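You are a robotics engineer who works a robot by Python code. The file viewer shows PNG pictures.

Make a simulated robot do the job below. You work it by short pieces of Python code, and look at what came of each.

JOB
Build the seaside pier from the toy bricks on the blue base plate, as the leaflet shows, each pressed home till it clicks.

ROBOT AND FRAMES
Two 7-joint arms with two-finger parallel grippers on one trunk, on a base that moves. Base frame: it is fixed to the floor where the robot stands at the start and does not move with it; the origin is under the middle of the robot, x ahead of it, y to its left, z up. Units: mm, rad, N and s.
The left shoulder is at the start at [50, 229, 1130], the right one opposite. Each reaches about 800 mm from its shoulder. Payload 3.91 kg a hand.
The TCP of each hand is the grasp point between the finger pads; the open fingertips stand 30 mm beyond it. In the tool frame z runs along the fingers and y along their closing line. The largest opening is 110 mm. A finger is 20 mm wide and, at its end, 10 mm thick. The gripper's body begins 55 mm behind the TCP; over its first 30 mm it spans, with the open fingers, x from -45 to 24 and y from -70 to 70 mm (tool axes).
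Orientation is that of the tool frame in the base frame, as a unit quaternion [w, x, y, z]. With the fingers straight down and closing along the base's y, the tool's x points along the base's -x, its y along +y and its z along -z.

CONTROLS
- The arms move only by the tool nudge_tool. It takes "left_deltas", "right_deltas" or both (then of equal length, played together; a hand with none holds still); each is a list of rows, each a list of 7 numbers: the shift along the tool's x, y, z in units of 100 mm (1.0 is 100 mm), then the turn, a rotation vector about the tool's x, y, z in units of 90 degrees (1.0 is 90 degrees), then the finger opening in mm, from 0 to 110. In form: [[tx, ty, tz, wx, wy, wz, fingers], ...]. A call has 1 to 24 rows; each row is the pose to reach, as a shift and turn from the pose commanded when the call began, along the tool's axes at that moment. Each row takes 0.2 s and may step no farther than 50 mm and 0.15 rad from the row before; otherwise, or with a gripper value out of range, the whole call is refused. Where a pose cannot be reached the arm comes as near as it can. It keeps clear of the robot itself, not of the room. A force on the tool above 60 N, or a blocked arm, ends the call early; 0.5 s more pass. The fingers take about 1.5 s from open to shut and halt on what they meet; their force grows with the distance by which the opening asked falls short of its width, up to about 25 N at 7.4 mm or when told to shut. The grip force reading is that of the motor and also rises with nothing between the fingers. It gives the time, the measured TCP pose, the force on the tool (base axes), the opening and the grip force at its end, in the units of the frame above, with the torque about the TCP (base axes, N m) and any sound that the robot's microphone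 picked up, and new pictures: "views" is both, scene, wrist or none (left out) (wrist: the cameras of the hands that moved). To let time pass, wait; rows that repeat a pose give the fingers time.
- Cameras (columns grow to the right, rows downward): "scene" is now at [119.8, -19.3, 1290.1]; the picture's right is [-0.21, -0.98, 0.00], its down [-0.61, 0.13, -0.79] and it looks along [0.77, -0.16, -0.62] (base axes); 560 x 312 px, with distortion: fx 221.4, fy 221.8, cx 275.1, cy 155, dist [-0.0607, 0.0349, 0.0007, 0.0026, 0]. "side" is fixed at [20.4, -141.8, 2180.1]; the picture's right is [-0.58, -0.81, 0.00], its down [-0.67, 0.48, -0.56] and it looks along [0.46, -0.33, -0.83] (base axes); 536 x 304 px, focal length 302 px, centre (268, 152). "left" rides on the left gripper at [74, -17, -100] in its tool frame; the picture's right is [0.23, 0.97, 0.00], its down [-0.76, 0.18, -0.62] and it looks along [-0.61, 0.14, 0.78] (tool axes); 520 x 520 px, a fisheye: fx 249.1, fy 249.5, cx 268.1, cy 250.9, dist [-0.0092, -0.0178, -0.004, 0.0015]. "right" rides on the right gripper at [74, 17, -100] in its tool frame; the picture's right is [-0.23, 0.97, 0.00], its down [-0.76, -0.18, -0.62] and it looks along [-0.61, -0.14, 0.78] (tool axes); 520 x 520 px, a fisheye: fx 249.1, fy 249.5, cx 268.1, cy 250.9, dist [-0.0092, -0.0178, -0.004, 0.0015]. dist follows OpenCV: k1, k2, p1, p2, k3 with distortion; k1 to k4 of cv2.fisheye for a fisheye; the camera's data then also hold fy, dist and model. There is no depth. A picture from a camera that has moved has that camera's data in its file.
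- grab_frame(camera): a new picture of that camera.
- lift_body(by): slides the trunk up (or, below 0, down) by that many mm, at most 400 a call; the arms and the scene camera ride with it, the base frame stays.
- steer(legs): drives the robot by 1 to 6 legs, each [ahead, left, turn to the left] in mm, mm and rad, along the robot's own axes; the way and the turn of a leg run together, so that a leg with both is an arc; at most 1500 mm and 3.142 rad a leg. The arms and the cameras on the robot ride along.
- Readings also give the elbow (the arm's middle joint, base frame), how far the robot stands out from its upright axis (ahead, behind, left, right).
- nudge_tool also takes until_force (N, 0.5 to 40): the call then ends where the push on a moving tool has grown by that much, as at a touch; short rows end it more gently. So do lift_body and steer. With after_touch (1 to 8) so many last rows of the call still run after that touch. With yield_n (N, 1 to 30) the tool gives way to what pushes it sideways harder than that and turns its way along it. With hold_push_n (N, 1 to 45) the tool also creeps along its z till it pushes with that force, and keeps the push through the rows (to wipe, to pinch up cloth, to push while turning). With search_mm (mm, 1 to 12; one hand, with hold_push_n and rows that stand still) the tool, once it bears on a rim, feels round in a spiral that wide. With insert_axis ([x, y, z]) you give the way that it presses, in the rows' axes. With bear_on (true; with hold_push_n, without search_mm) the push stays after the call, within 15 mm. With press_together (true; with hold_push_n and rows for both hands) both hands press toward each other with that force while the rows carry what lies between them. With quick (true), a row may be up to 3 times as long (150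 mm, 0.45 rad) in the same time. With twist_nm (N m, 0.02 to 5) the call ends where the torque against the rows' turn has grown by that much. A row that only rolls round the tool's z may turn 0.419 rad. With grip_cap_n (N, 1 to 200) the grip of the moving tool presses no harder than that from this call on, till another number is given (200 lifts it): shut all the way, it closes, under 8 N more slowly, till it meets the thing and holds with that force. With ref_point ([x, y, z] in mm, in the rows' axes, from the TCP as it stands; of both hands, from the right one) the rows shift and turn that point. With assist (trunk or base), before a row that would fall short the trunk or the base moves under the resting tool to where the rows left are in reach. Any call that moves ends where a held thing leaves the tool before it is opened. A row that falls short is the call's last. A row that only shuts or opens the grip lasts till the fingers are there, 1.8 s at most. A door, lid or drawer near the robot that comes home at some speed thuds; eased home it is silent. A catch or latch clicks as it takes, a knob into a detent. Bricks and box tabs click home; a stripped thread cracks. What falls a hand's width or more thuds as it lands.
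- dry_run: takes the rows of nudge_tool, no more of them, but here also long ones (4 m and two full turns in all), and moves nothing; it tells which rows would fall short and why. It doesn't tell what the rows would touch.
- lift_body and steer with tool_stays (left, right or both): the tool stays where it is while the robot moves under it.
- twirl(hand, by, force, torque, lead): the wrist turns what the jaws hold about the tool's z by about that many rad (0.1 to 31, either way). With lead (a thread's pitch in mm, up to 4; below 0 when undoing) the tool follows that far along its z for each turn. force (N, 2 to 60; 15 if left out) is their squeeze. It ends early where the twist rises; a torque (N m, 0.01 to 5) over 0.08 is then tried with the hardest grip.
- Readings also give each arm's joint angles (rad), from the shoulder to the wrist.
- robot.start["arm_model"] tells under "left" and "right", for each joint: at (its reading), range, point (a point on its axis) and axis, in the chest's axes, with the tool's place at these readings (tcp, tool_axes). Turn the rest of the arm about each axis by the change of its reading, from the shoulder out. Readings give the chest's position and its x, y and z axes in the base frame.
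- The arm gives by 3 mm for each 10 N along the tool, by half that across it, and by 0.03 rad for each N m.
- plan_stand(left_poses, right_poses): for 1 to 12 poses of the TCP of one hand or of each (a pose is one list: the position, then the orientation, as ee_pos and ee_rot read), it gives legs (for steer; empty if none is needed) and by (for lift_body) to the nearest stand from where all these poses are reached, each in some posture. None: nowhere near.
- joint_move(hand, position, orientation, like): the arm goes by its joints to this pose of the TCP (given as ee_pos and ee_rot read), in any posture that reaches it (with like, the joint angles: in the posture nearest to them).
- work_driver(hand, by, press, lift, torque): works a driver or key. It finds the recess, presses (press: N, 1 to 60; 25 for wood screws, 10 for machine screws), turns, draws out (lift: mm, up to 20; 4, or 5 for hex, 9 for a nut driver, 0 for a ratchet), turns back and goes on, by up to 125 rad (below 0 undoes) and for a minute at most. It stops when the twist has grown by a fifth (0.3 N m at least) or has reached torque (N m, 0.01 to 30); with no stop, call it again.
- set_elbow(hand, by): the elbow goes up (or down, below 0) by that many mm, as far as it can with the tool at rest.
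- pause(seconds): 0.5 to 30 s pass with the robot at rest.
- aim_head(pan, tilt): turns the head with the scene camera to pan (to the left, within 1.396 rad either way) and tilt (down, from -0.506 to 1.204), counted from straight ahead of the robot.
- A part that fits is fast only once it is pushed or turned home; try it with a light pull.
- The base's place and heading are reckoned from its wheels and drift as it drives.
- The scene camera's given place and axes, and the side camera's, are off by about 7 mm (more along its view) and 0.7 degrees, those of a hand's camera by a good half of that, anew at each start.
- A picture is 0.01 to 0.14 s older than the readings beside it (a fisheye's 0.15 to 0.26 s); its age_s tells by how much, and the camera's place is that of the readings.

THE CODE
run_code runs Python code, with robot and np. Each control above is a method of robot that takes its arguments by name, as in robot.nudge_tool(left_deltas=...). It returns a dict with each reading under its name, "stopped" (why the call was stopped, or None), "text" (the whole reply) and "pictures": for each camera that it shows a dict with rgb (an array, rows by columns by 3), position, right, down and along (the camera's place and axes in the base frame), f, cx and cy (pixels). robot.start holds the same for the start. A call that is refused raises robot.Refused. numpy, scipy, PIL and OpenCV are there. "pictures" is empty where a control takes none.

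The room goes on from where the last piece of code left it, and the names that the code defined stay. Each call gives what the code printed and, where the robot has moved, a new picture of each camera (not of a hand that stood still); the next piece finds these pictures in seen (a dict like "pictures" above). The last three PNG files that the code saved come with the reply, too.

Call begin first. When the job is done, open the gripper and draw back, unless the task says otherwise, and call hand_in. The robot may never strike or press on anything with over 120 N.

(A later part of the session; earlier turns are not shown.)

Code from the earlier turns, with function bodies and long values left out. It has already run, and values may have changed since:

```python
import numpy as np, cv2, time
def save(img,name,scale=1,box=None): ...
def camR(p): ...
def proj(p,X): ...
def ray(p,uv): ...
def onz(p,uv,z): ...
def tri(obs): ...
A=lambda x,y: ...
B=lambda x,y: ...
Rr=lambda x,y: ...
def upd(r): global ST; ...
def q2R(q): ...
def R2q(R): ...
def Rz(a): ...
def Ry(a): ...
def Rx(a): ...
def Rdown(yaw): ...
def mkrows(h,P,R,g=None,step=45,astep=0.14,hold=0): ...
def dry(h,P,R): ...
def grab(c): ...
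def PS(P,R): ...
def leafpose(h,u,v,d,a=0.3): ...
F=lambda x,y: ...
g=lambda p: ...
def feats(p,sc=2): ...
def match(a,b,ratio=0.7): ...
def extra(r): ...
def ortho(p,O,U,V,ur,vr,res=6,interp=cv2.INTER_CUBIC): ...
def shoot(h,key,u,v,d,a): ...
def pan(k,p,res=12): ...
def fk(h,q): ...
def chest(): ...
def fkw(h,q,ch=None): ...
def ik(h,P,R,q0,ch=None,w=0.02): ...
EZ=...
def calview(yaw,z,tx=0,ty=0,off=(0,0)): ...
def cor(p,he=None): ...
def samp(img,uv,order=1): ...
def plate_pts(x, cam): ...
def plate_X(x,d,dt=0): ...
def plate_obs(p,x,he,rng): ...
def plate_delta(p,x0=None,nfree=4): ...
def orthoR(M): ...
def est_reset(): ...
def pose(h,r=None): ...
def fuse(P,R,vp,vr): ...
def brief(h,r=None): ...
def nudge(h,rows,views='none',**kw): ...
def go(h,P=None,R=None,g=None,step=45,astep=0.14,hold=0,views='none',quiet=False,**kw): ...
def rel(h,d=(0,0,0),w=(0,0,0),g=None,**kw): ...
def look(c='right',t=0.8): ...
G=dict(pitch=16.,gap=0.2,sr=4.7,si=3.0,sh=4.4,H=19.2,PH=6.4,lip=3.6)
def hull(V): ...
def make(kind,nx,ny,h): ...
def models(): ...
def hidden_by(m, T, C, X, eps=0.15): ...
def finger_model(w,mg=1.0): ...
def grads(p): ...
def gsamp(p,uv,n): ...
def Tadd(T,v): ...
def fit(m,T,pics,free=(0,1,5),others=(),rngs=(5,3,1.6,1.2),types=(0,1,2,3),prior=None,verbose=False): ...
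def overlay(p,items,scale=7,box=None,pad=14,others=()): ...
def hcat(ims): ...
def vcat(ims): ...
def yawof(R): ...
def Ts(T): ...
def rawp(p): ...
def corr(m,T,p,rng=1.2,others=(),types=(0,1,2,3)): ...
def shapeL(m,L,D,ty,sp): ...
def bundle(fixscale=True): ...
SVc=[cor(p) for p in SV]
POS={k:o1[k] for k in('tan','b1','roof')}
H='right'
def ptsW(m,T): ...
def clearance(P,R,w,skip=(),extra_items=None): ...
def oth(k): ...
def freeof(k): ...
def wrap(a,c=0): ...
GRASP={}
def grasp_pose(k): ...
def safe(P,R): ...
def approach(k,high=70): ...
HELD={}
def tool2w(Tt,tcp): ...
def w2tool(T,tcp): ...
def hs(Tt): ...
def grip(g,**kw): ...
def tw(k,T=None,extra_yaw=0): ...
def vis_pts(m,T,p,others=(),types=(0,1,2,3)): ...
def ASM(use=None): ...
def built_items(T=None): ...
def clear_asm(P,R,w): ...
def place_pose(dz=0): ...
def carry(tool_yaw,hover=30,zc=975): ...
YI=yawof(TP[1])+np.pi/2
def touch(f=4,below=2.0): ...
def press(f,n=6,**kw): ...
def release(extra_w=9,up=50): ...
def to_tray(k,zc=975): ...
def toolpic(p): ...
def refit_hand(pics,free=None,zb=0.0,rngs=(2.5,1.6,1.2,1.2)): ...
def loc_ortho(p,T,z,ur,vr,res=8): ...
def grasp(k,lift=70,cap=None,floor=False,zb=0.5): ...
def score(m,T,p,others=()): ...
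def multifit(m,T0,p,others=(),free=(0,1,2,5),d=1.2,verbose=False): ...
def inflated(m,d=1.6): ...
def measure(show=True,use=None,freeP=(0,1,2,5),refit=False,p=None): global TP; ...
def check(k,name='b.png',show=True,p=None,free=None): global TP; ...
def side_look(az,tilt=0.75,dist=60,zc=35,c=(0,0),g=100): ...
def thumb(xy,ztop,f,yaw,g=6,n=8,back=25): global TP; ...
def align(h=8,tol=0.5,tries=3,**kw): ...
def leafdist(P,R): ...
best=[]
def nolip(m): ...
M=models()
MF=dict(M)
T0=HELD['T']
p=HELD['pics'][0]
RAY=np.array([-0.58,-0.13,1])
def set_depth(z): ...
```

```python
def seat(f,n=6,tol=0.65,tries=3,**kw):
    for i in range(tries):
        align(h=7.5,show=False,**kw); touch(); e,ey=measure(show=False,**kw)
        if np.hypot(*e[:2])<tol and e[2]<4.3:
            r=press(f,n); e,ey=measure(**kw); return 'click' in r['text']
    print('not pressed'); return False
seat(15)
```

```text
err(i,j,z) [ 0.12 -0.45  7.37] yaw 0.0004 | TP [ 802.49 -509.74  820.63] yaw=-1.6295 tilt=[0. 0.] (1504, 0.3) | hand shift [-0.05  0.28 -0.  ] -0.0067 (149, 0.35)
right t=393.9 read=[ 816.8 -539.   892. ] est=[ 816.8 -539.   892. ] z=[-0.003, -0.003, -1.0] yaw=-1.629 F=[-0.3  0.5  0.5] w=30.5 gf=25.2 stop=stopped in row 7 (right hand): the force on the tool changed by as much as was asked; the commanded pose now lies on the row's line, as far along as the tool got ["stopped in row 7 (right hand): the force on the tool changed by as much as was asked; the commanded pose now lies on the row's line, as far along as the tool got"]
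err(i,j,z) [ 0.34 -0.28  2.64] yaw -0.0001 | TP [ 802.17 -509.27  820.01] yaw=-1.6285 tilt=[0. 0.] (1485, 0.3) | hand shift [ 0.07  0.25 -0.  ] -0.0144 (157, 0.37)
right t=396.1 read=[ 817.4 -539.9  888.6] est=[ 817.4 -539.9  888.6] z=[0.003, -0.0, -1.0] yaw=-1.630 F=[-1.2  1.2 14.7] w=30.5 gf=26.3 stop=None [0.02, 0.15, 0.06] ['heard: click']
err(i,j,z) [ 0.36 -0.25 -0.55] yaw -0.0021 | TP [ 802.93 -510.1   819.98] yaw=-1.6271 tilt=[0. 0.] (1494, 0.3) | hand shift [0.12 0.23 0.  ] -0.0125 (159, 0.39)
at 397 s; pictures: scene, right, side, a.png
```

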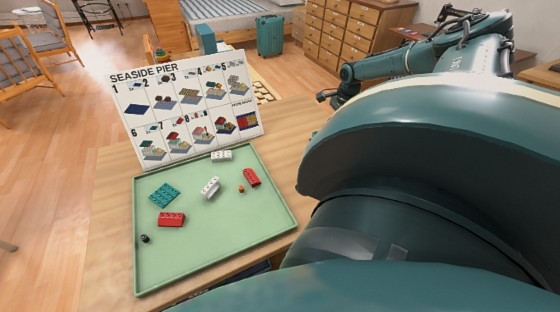

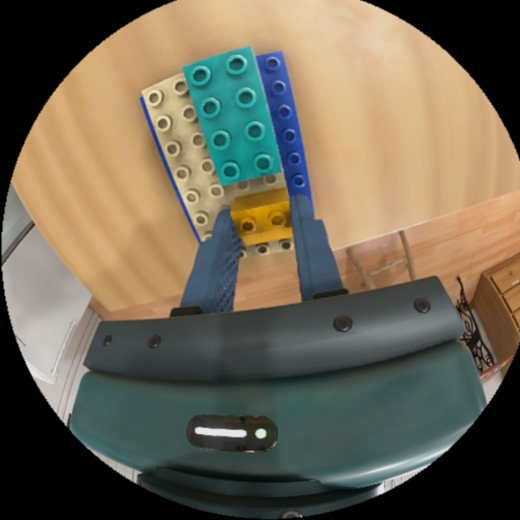

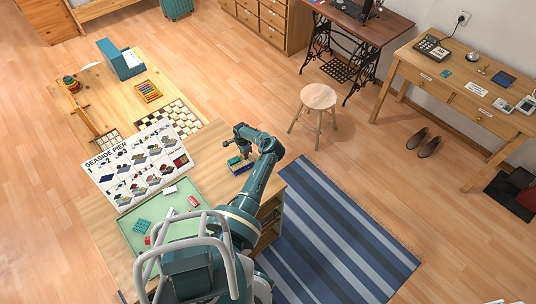

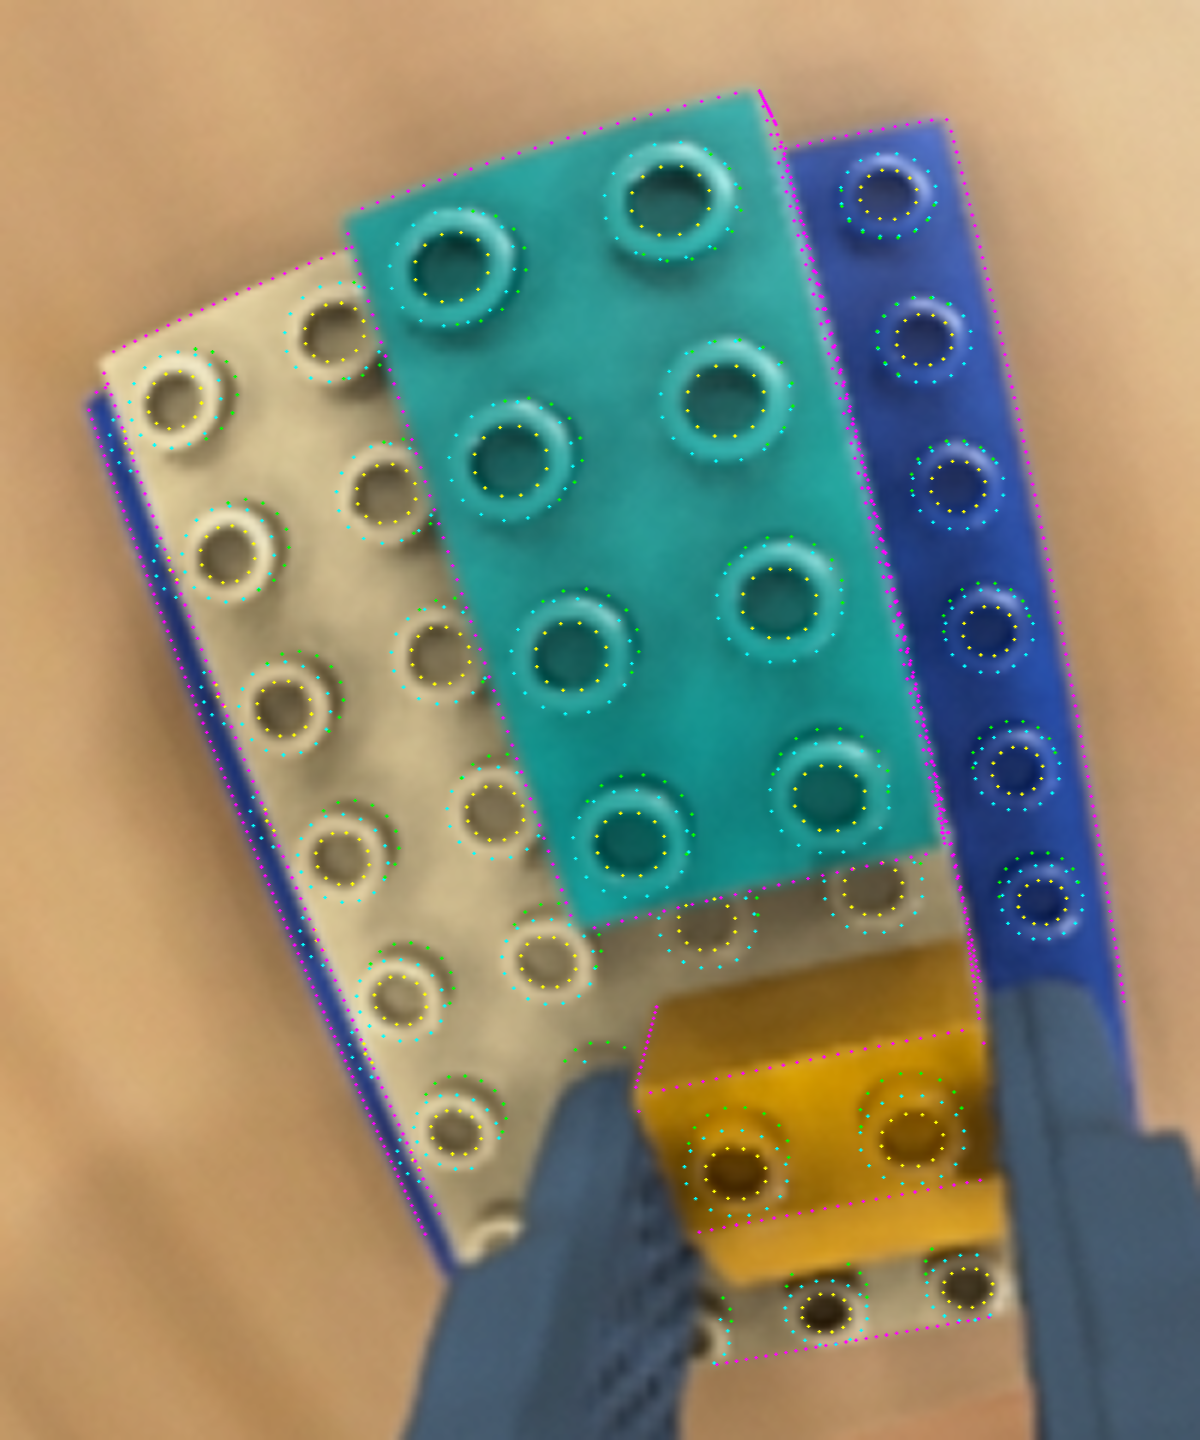

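```python
release()
GRASP['win']=dict(dyaw=np.pi/2,tip=12,open=76,pre=45)
P,R=grasp_pose('win'); print(clearance(P,R,76,skip=('win',)))
to_tray('win')
T=POS['win']; ims=[]
for sg in(1,-1):
    Pw=T[0]+T[1][:,1]*sg*50+[0,0,110]+T[1][:,0]*0
    Rw=Rdown(yawof(T[1])+np.pi/2) if sg<0 else Rdown(yawof(T[1])+np.pi)
    if sg>0: Pw=Pw+T[1][:,1]*35-T[1][:,0]*60
    print(leafdist(Pw,Rw)); safe(Pw,Rw); go(H,Pw,Rw,g=100,quiet=True); p=cor(look())
    ims.append(ortho(p,T[0]+T[1][:,1]*sg*8,-sg*T[1][:,0],EZ,(-42,42),(-8,50),9))
save(hcat(ims),'c.png')
approach('win',high=80)
```

```text
right t=398.6 read=[ 818.2 -539.6  888.1] est=[ 816.86 -540.5   889.12] z=[0.001, -0.002, -1.0] yaw=-1.629 F=[ 0.3  0.3 -0.6] w=39.7 gf=0.1 stop=None []
check yel [-1.03  0.43  1.67] -0.0025 tilt [0. 0.] (192, 0.29) TP [ 803.67 -510.65  820.73] yaw=-1.6270 tilt=[0. 0.]
[(45.1, 'r1'), (55.4, 'orange'), (58.3, 'r2')]
113.75298506233413
184.49297555237806
clearance [(45.1, 'r1'), (55.4, 'orange'), (58.3, 'r2')]
[740.76 -79.82 826.  ] yaw=-0.8302 tilt=[0. 0.] (293, 0.18)
[740.62 -79.77 826.  ] yaw=-0.8293 tilt=[0. 0.] (621, 0.2) right t=418.4 read=[741.3 -80.3 911.8] est=[740.6  -79.92 912.85] z=[-0.001, -0.001, -1.0] yaw=0.739 F=[-0.1  0.2 -0.1] w=75.3 gf=0.0 stop=None [0.939, 0.909, -1.108, 1.794, 1.197, -1.597, 0.634]
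at 418 s; pictures: scene, right, side, b.png, c.png, a.png
```

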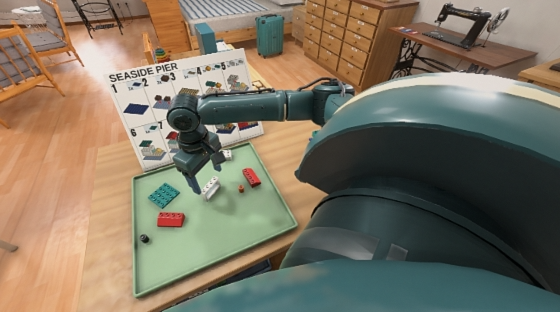

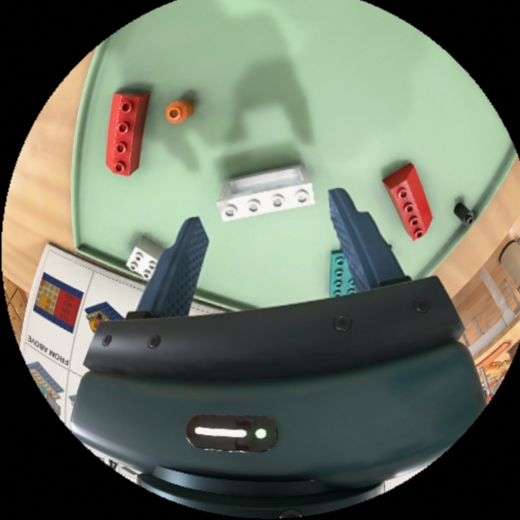

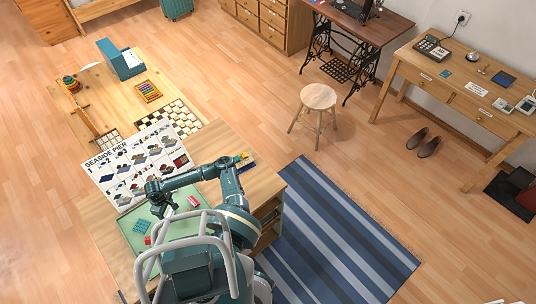

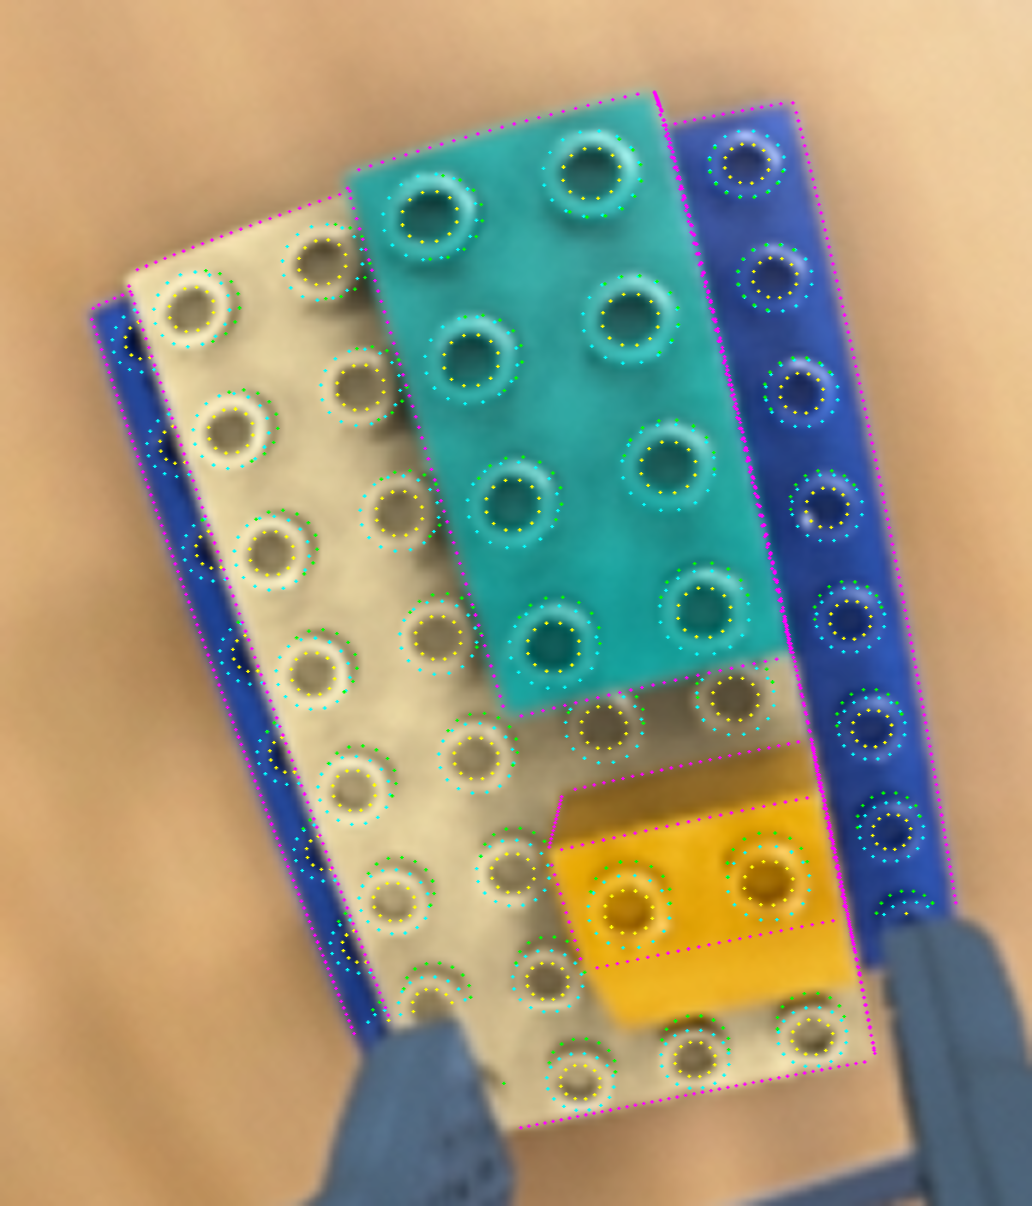

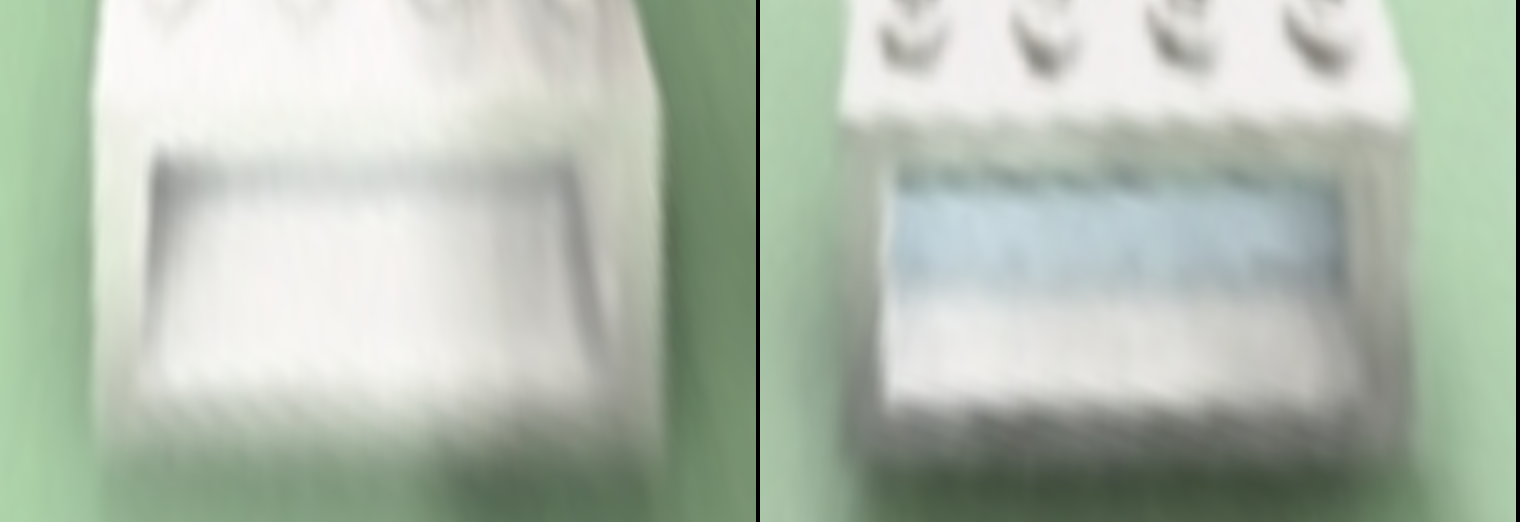

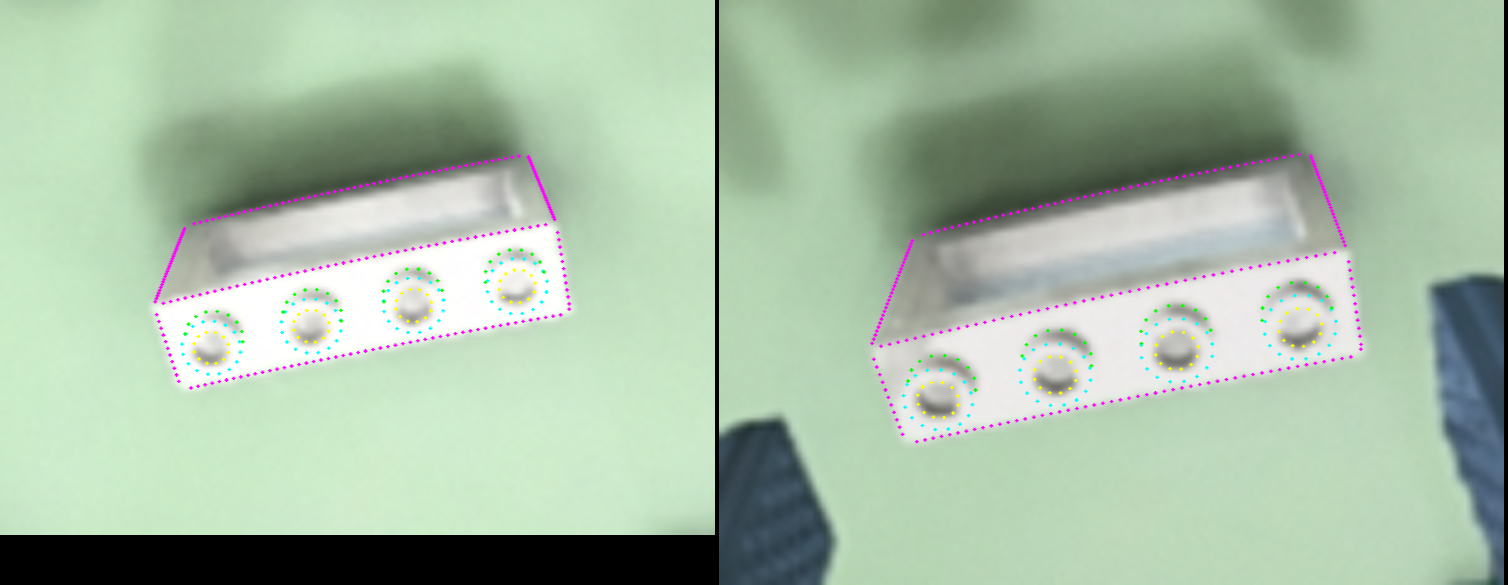

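```python
def blend_depth(zfloor,zb=0.6):
    refit_hand(HELD['pics'],zb=zb,rngs=(1.6,1.2,1.2)); set_depth(0.5*(HELD['T'][0][2]+zfloor))
_g=grasp
def grasp2(k,**kw):
    zf=POS[k][0][2]; ok=_g(k,**kw)
    return ok
if grasp('win',zb=0.5):
    carry(YI,hover=35); measure(show=False); refit_hand(HELD['pics'],zb=0.5,rngs=(1.6,1.2,1.2)); align()
```

```text
right t=422.6 read=[741.3 -78.3 867. ] est=[740.89 -79.63 867.85] z=[-0.0, -0.001, -1.0] yaw=0.740 F=[0.  0.3 0.4] w=63.0 gf=24.5 stop=None []
inhand [ 0.5   0.18 41.85] yaw=-1.5678 tilt=[-0.9 -0.6] (261, 0.19)
right t=425.1 read=[741.4 -78.3 937.7] est=[740.88 -79.32 937.61] z=[-0.001, -0.002, -1.0] yaw=0.738 F=[0.1 0.4 0.2] w=63.0 gf=25.5 stop=None
inhand [ 0.23  0.24 41.93] yaw=-1.5649 tilt=[-5.6 -2. ] (272, 0.14)
inhand [ 0.5   0.21 41.71] yaw=-1.5659 tilt=[-0.9 -0.6] (267, 0.18)
place [ 781.99 -477.59  894.43] -0.06107532037818342 clear [(7.8, 'tan'), (13.6, 'teal'), (14.7, 'yel')] [(7.8, 'tan'), (14.0, 'yel'), (14.2, 'teal')]
right t=429.9 read=[ 782.  -476.1  929. ] est=[ 781.99 -477.59  929.43] z=[0.0, -0.0, -1.0] yaw=-0.061 F=[ 0.   0.8 -0.2] w=63.0 gf=24.8 stop=None [0.75, 1.833, -1.299, 1.604, 1.777, -1.044, 0.379]
err(i,j,z) [ 0.54  0.5  34.72] yaw 0.0047 | TP [ 802.85 -509.78  820.69] yaw=-1.6261 tilt=[0. 0.] (960, 0.2) | hand shift [-0.01  0.05  0.  ] -0.0009 (277, 0.2)
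inhand [ 0.53  0.24 41.61] yaw=-1.5670 tilt=[-0.9 -0.6] (541, 0.19)
err(i,j,z) [-0.4   0.92  7.7 ] yaw -0.0039 | TP [ 803.12 -510.36  820.38] yaw=-1.6249 tilt=[0. 0.] (1144, 0.26) | hand shift [ 0.11 -0.01  0.  ] 0.0003 (279, 0.21)
err(i,j,z) [0.89 0.09 6.31] yaw -0.0042 | TP [ 803.09 -509.9   820.3 ] yaw=-1.6237 tilt=[0. 0.] (1191, 0.28) | hand shift [ 0.08 -0.01  0.  ] 0.0011 (287, 0.22)
err(i,j,z) [-0.2   0.42  7.38] yaw 0.0046 | TP [ 802.7  -510.1   821.06] yaw=-1.6277 tilt=[0. 0.] (1157, 0.28) | hand shift [0.1  0.01 0.  ] 0.0003 (282, 0.21)
at 435 s; pictures: scene, right, side, a.png
```

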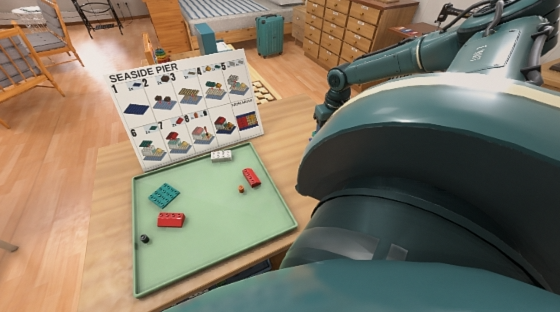

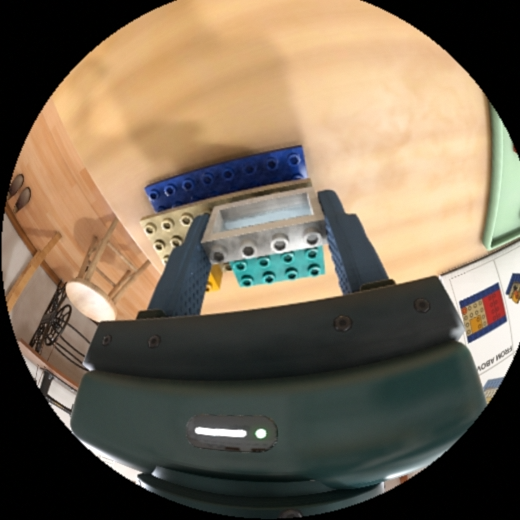

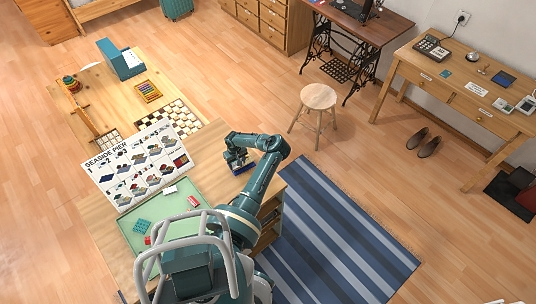

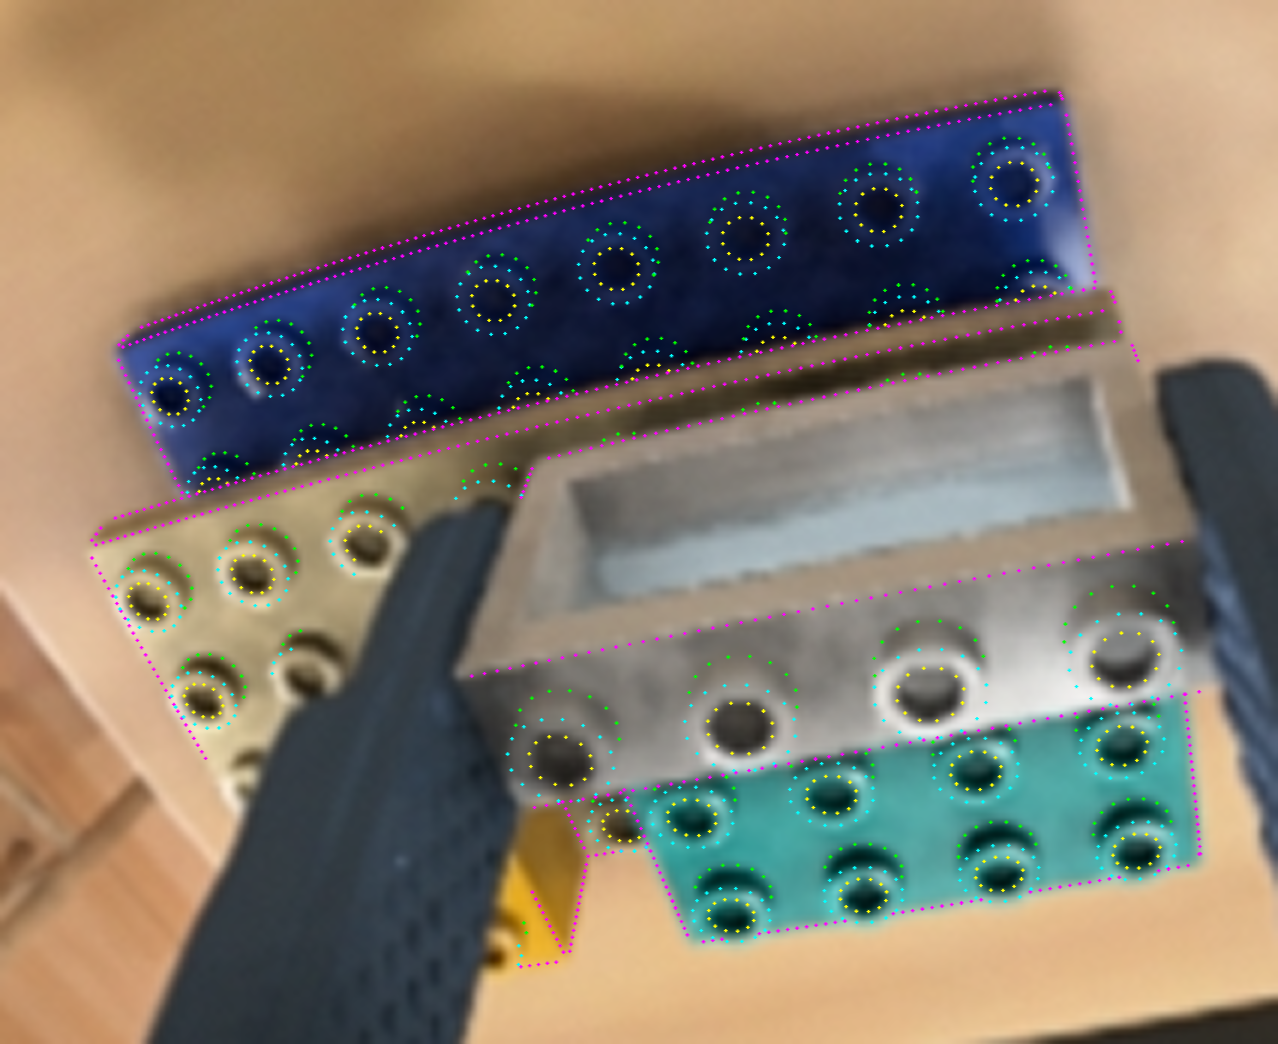

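```python
def seat(f,n=6,tol=0.65,tries=4,first=False,**kw):
    for i in range(tries):
        if i or not first: align(h=7.5,show=False,tries=2,**kw)
        touch(); e,ey=measure(show=False,**kw)
        if np.hypot(*e[:2])<tol and e[2]<4.3:
            if not f: return True
            r=press(f,n); e,ey=measure(**kw); return 'click' in r['text']
    print('not pressed'); return False
print(seat(15,first=True))
```

```text
right t=436.6 read=[ 781.4 -477.5  896.6] est=[ 781.4 -477.5  896.6] z=[0.0, 0.006, -1.0] yaw=-0.064 F=[-0.4  0.   0.3] w=63.0 gf=24.6 stop=stopped in row 5 (right hand): the force on the tool changed by as much as was asked; the commanded pose now lies on the row's line, as far along as the tool got ["stopped in row 5 (right hand): the force on the tool changed by as much as was asked; the commanded pose now lies on the row's line, as far along as the tool got"]
err(i,j,z) [-0.22 -0.17  3.89] yaw 0.0001 | TP [ 802.42 -510.46  819.94] yaw=-1.6313 tilt=[0. 0.] (1154, 0.29) | hand shift [0.05 0.   0.  ] 0.0013 (279, 0.18)
right t=438.8 read=[ 781.3 -477.1  893.3] est=[ 781.3 -477.1  893.3] z=[0.004, 0.004, -1.0] yaw=-0.064 F=[-2.1  1.3 14.3] w=63.0 gf=25.1 stop=None [-0.11, 0.05, -0.02] ['heard: click']
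err(i,j,z) [-0.18 -0.25  0.55] yaw 0.0012 | TP [ 802.23 -510.85  819.7 ] yaw=-1.6334 tilt=[0. 0.] (1223, 0.3) | hand shift [ 0.1   0.01 -0.  ] -0.0 (279, 0.21)
True
at 440 s; pictures: scene, right, side, a.png
```

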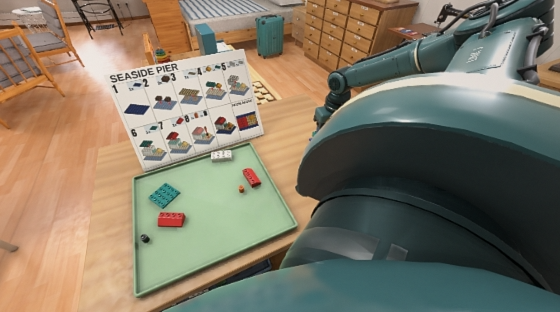

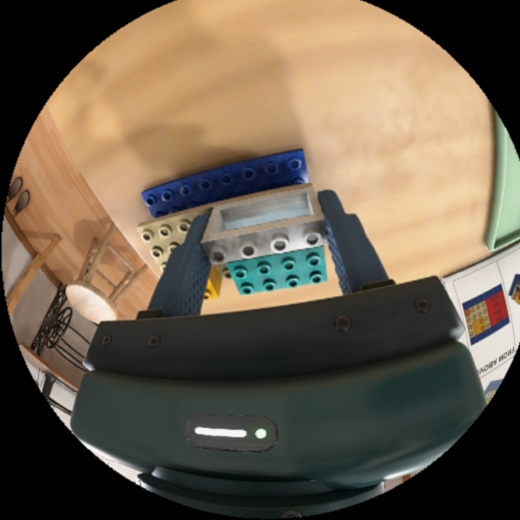

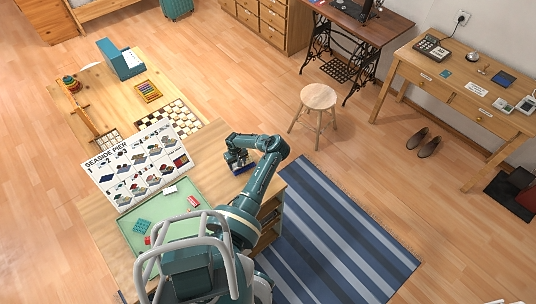

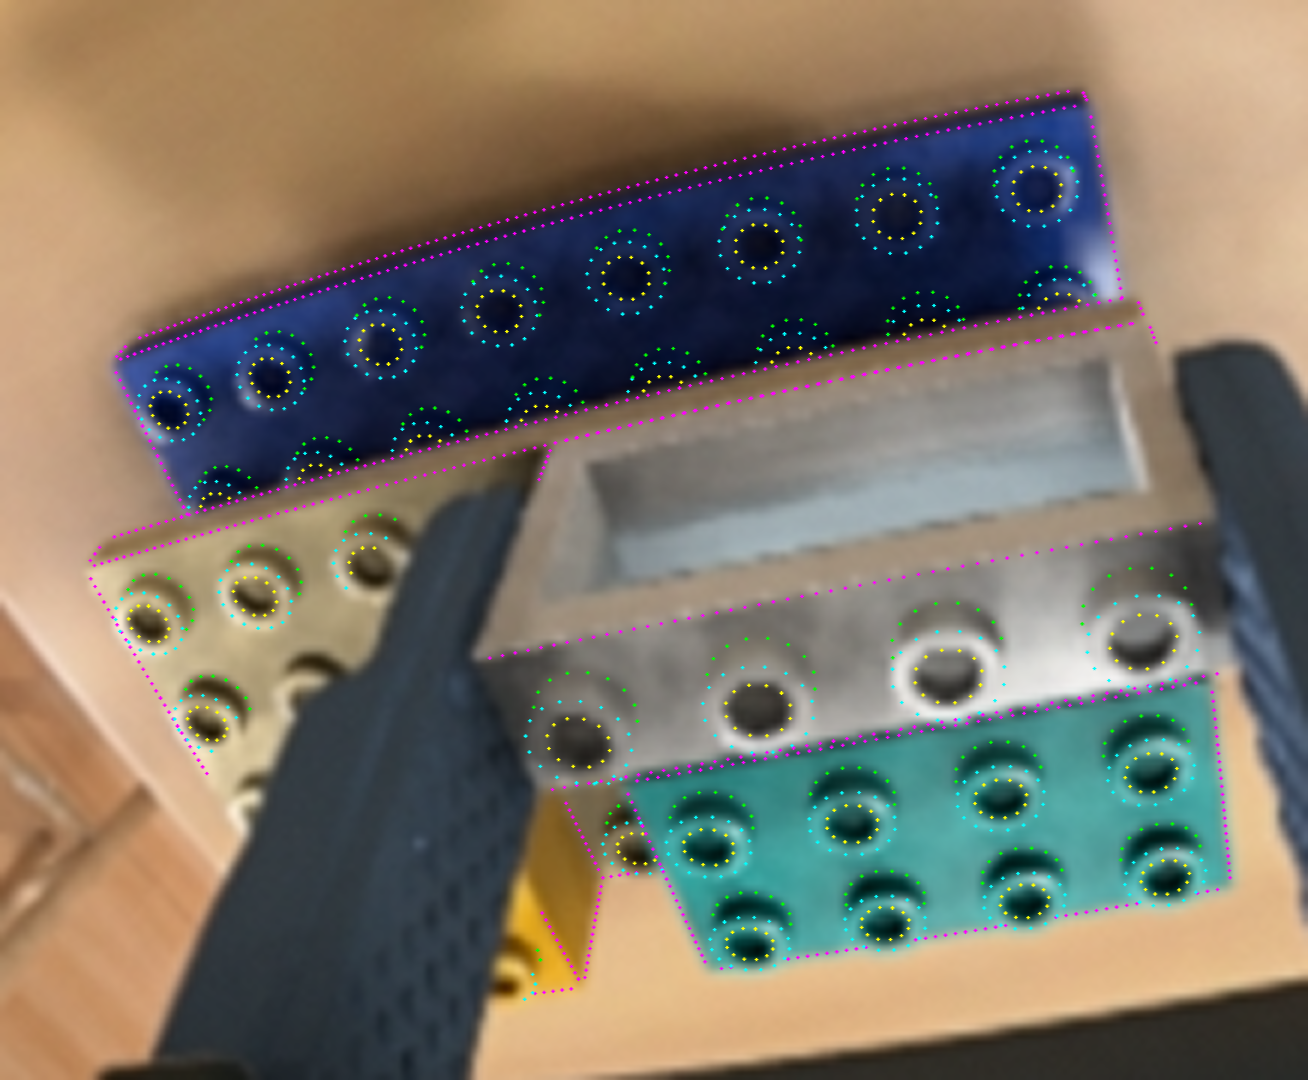

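```python
release(up=60)
GRASP['white']=dict(dyaw=np.pi/2,tip=7.5,open=75)
P,R=grasp_pose('white'); print(clearance(P,R,75,skip=('white',)),leafdist(P,R))
p0,R0=pose(H); go(H,[p0[0],p0[1],985],R0,quiet=True)
for Pw,Rw in (([790,-300,985],Rdown(-0.1)),([830,-140,965],Rdown(-0.2))):
    print(leafdist(np.array(Pw),Rw)); safe(Pw,Rw); go(H,Pw,Rw,g=80,quiet=True)
approach('white')
p=cor(look(t=0.5)); T=POS['white']
im=ortho(p,T[0]+[0,0,12],T[1][:,0],T[1][:,1],(-70,70),(-30,55),8)
for sg in(1,-1): cv2.rectangle(im,(int((70+sg*37.5)*8),(55-10)*8),(int((70+sg*49)*8),(55+10)*8),(255,0,0),2)
save(im,'c.png')
```

```text
right t=441.4 read=[ 781.1 -477.8  892.4] est=[ 780.41 -477.61  893.86] z=[0.003, 0.003, -1.0] yaw=-0.065 F=[-0.8 -0.5 -0.3] w=72.1 gf=0.1 stop=None []
check win [-0.11 -0.7   1.04] -0.0013 tilt [0. 0.] (300, 0.21) TP [ 804.1  -511.45  819.73] yaw=-1.6324 tilt=[0. 0.]
[(67.9, 'r2'), (123.7, 'orange'), (129.8, 'roof')] 23.58888077832483
170.65774599625567
108.0702031291184
clearance [(67.9, 'r2'), (123.7, 'orange'), (129.8, 'roof')]
[ 866.87 -133.38  826.  ] yaw=-1.7777 tilt=[0. 0.] (380, 0.25)
[ 867.24 -133.21  826.  ] yaw=-1.7810 tilt=[0. 0.] (815, 0.29) right t=452.1 read=[ 866.5 -133.4  898.6] est=[ 866.81 -133.39  898.67] z=[0.001, -0.001, -1.0] yaw=-0.205 F=[-0.1  0.5  0.1] w=75.0 gf=0.0 stop=None [0.953, 0.866, -0.986, 1.304, 1.176, -1.553, 1.11]
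at 453 s; pictures: scene, right, side, b.png, a.png, c.png
```

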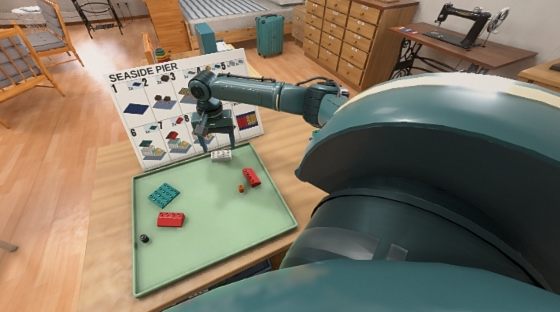

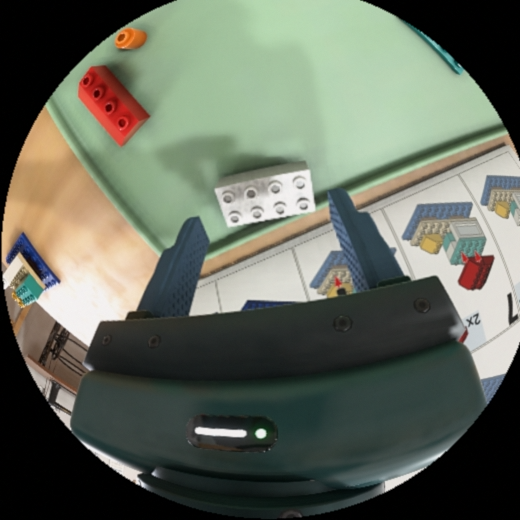

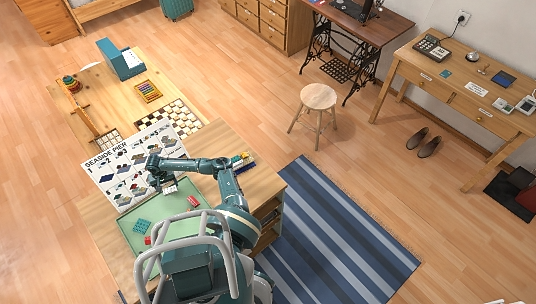

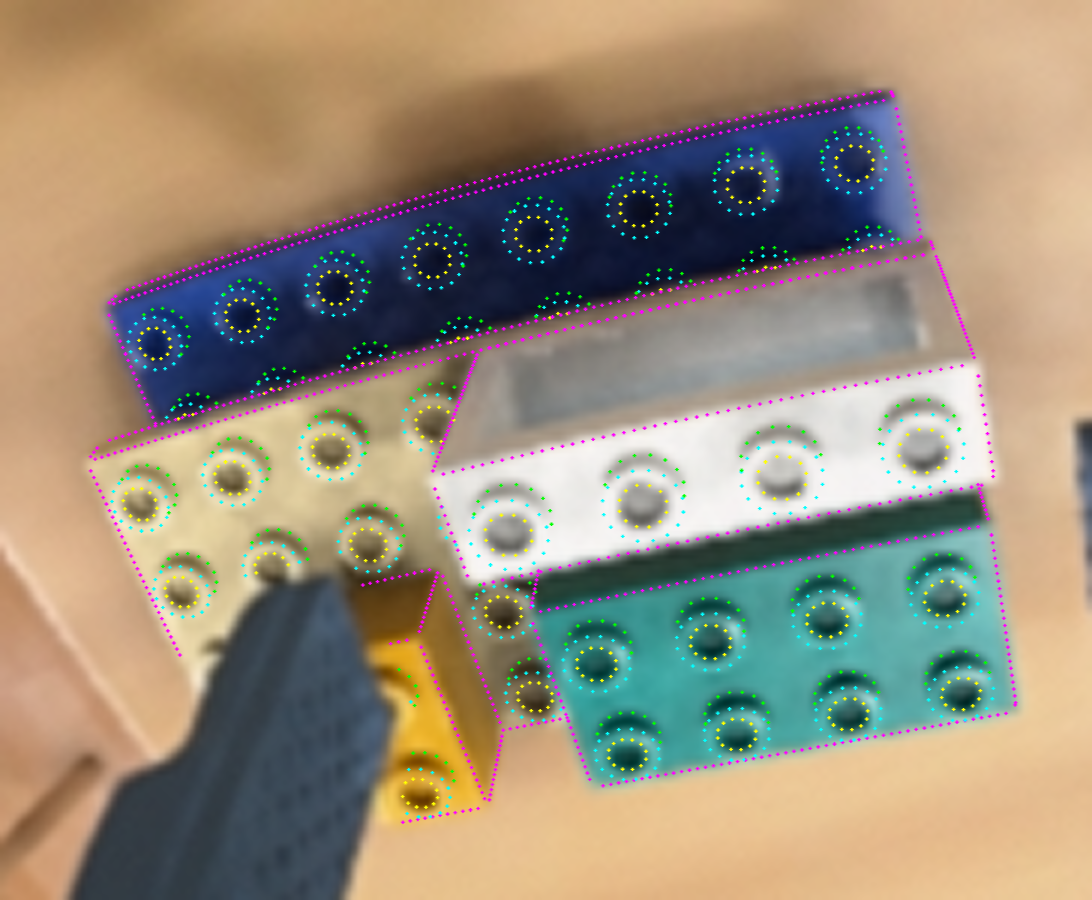

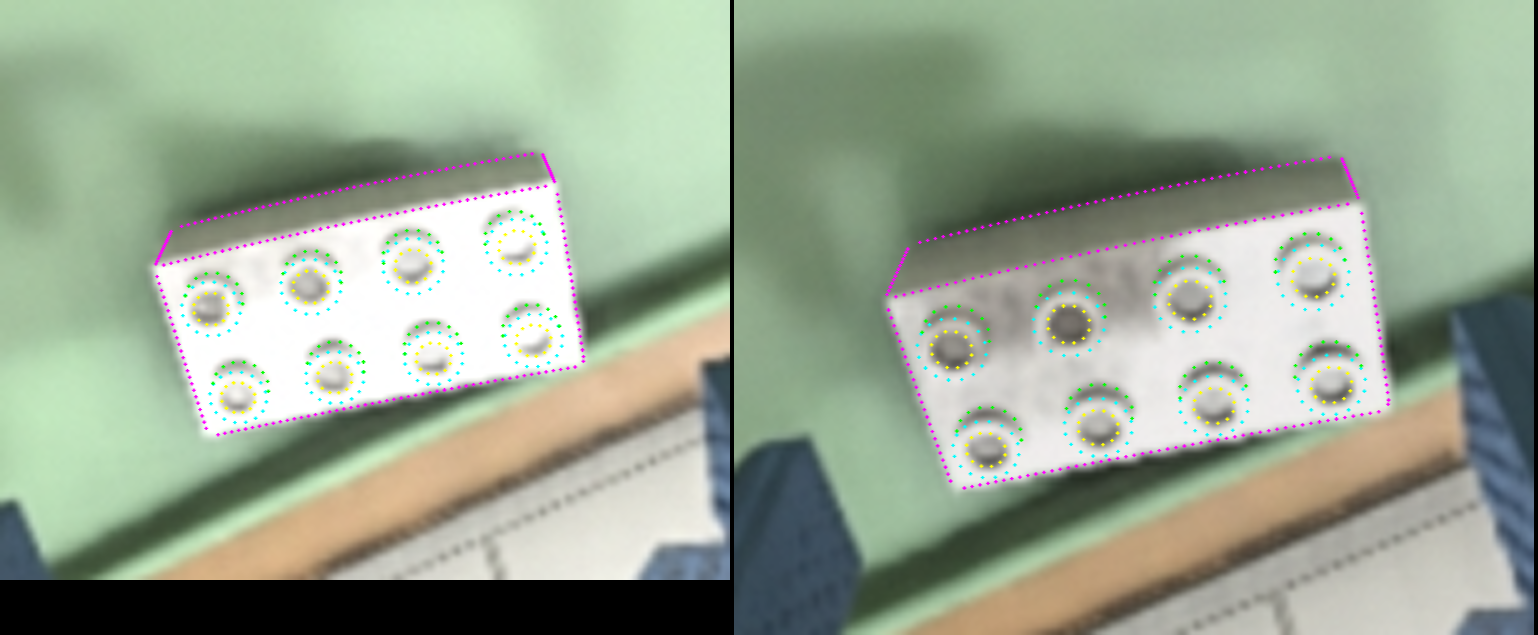

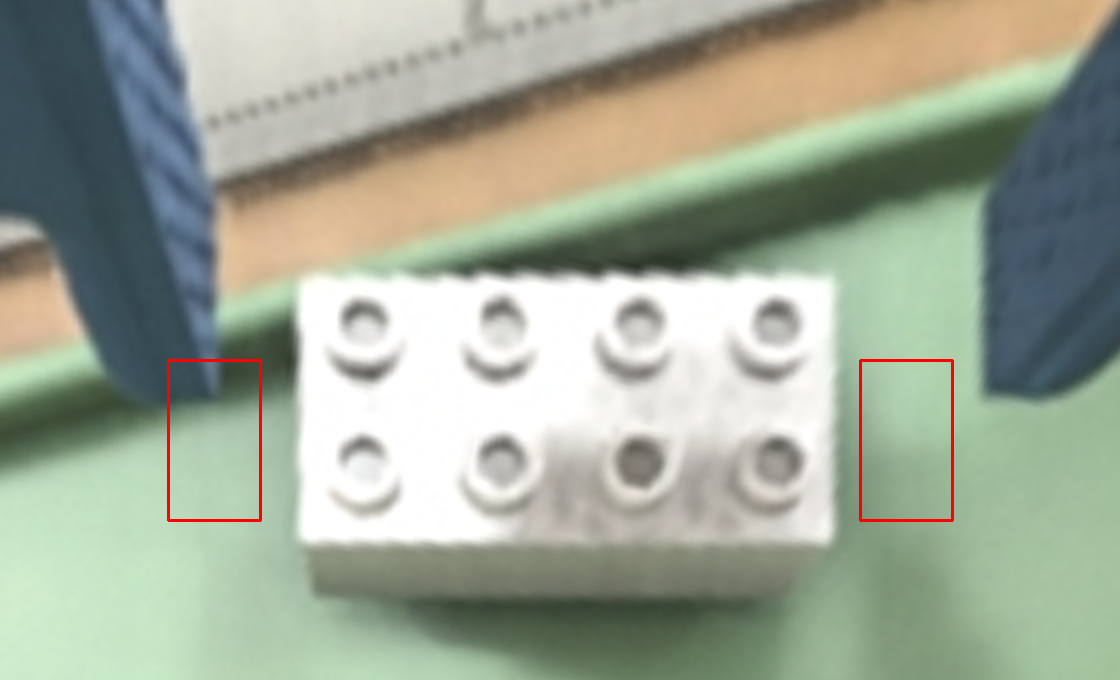

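```python
GRASP['white'].update(dy=-3.5,open=72)
P,R=grasp_pose('white'); go(H,P+[0,0,22],R,g=72,hold=4,quiet=True); p=cor(look()); POS['white']=fit(M['white'],POS['white'],[p],rngs=(2,1.6,1.2)); print(Ts(POS['white']))
if grasp('white',zb=0.3):
    go(H,[830,-140,975],None,quiet=True)
    HELD['c0']=0; carry(YI,hover=35,zc=990); measure(show=False); refit_hand(HELD['pics'],zb=0.3,rngs=(1.6,1.2,1.2)); align(tries=2)
```

```text
[ 866.71 -132.92  826.  ] yaw=-1.7779 tilt=[0. 0.]
right t=457.8 read=[ 863.  -131.6  862.3] est=[ 863.24 -132.01  863.47] z=[-0.0, 0.0, -1.0] yaw=-0.208 F=[ 0.2 -0.3  0. ] w=62.8 gf=24.7 stop=None []
inhand [-4.19  0.22 37.47] yaw=-1.5686 tilt=[-0.2  0.4] (413, 0.21)
right t=460.4 read=[ 863.4 -131.1  933.7] est=[ 863.23 -131.76  933.71] z=[-0.001, -0.0, -1.0] yaw=-0.209 F=[0.2 0.4 0.4] w=62.8 gf=25.3 stop=None
inhand [-4.38  0.26 37.59] yaw=-1.5665 tilt=[-4.6 -2.3] (406, 0.19)
inhand [-4.15  0.23 37.34] yaw=-1.5676 tilt=[-0.2  0.4] (404, 0.19)
place [ 817.88 -480.45  908.26] -0.064836180620892 clear [(4.6, 'teal'), (8.5, 'yel'), (18.0, 'win')] [(5.1, 'yel'), (7.9, 'teal'), (18.6, 'win')]
right t=465.5 read=[ 818.3 -481.   943.8] est=[ 817.88 -480.45  943.26] z=[0.0, 0.0, -1.0] yaw=-0.065 F=[0.5 0.5 0.3] w=62.8 gf=24.9 stop=None [0.672, 1.756, -1.124, 1.459, 1.782, -1.15, 0.34]
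err(i,j,z) [-0.48  0.47 34.87] yaw -0.0011 | TP [ 803.63 -512.09  820.72] yaw=-1.6314 tilt=[0. 0.] (1585, 0.25) | hand shift [ 0.1   0.01 -0.  ] -0.0014 (394, 0.22)
inhand [-3.92  0.28 37.02] yaw=-1.5682 tilt=[-0.2  0.4] (799, 0.21)
err(i,j,z) [ 0.13 -0.01  8.61] yaw -0.0018 | TP [ 803.69 -511.93  820.27] yaw=-1.6302 tilt=[0. 0.] (1410, 0.28) | hand shift [ 0.11  0.01 -0.  ] -0.0001 (407, 0.22)
at 468 s; pictures: scene, right, side, a.png
```

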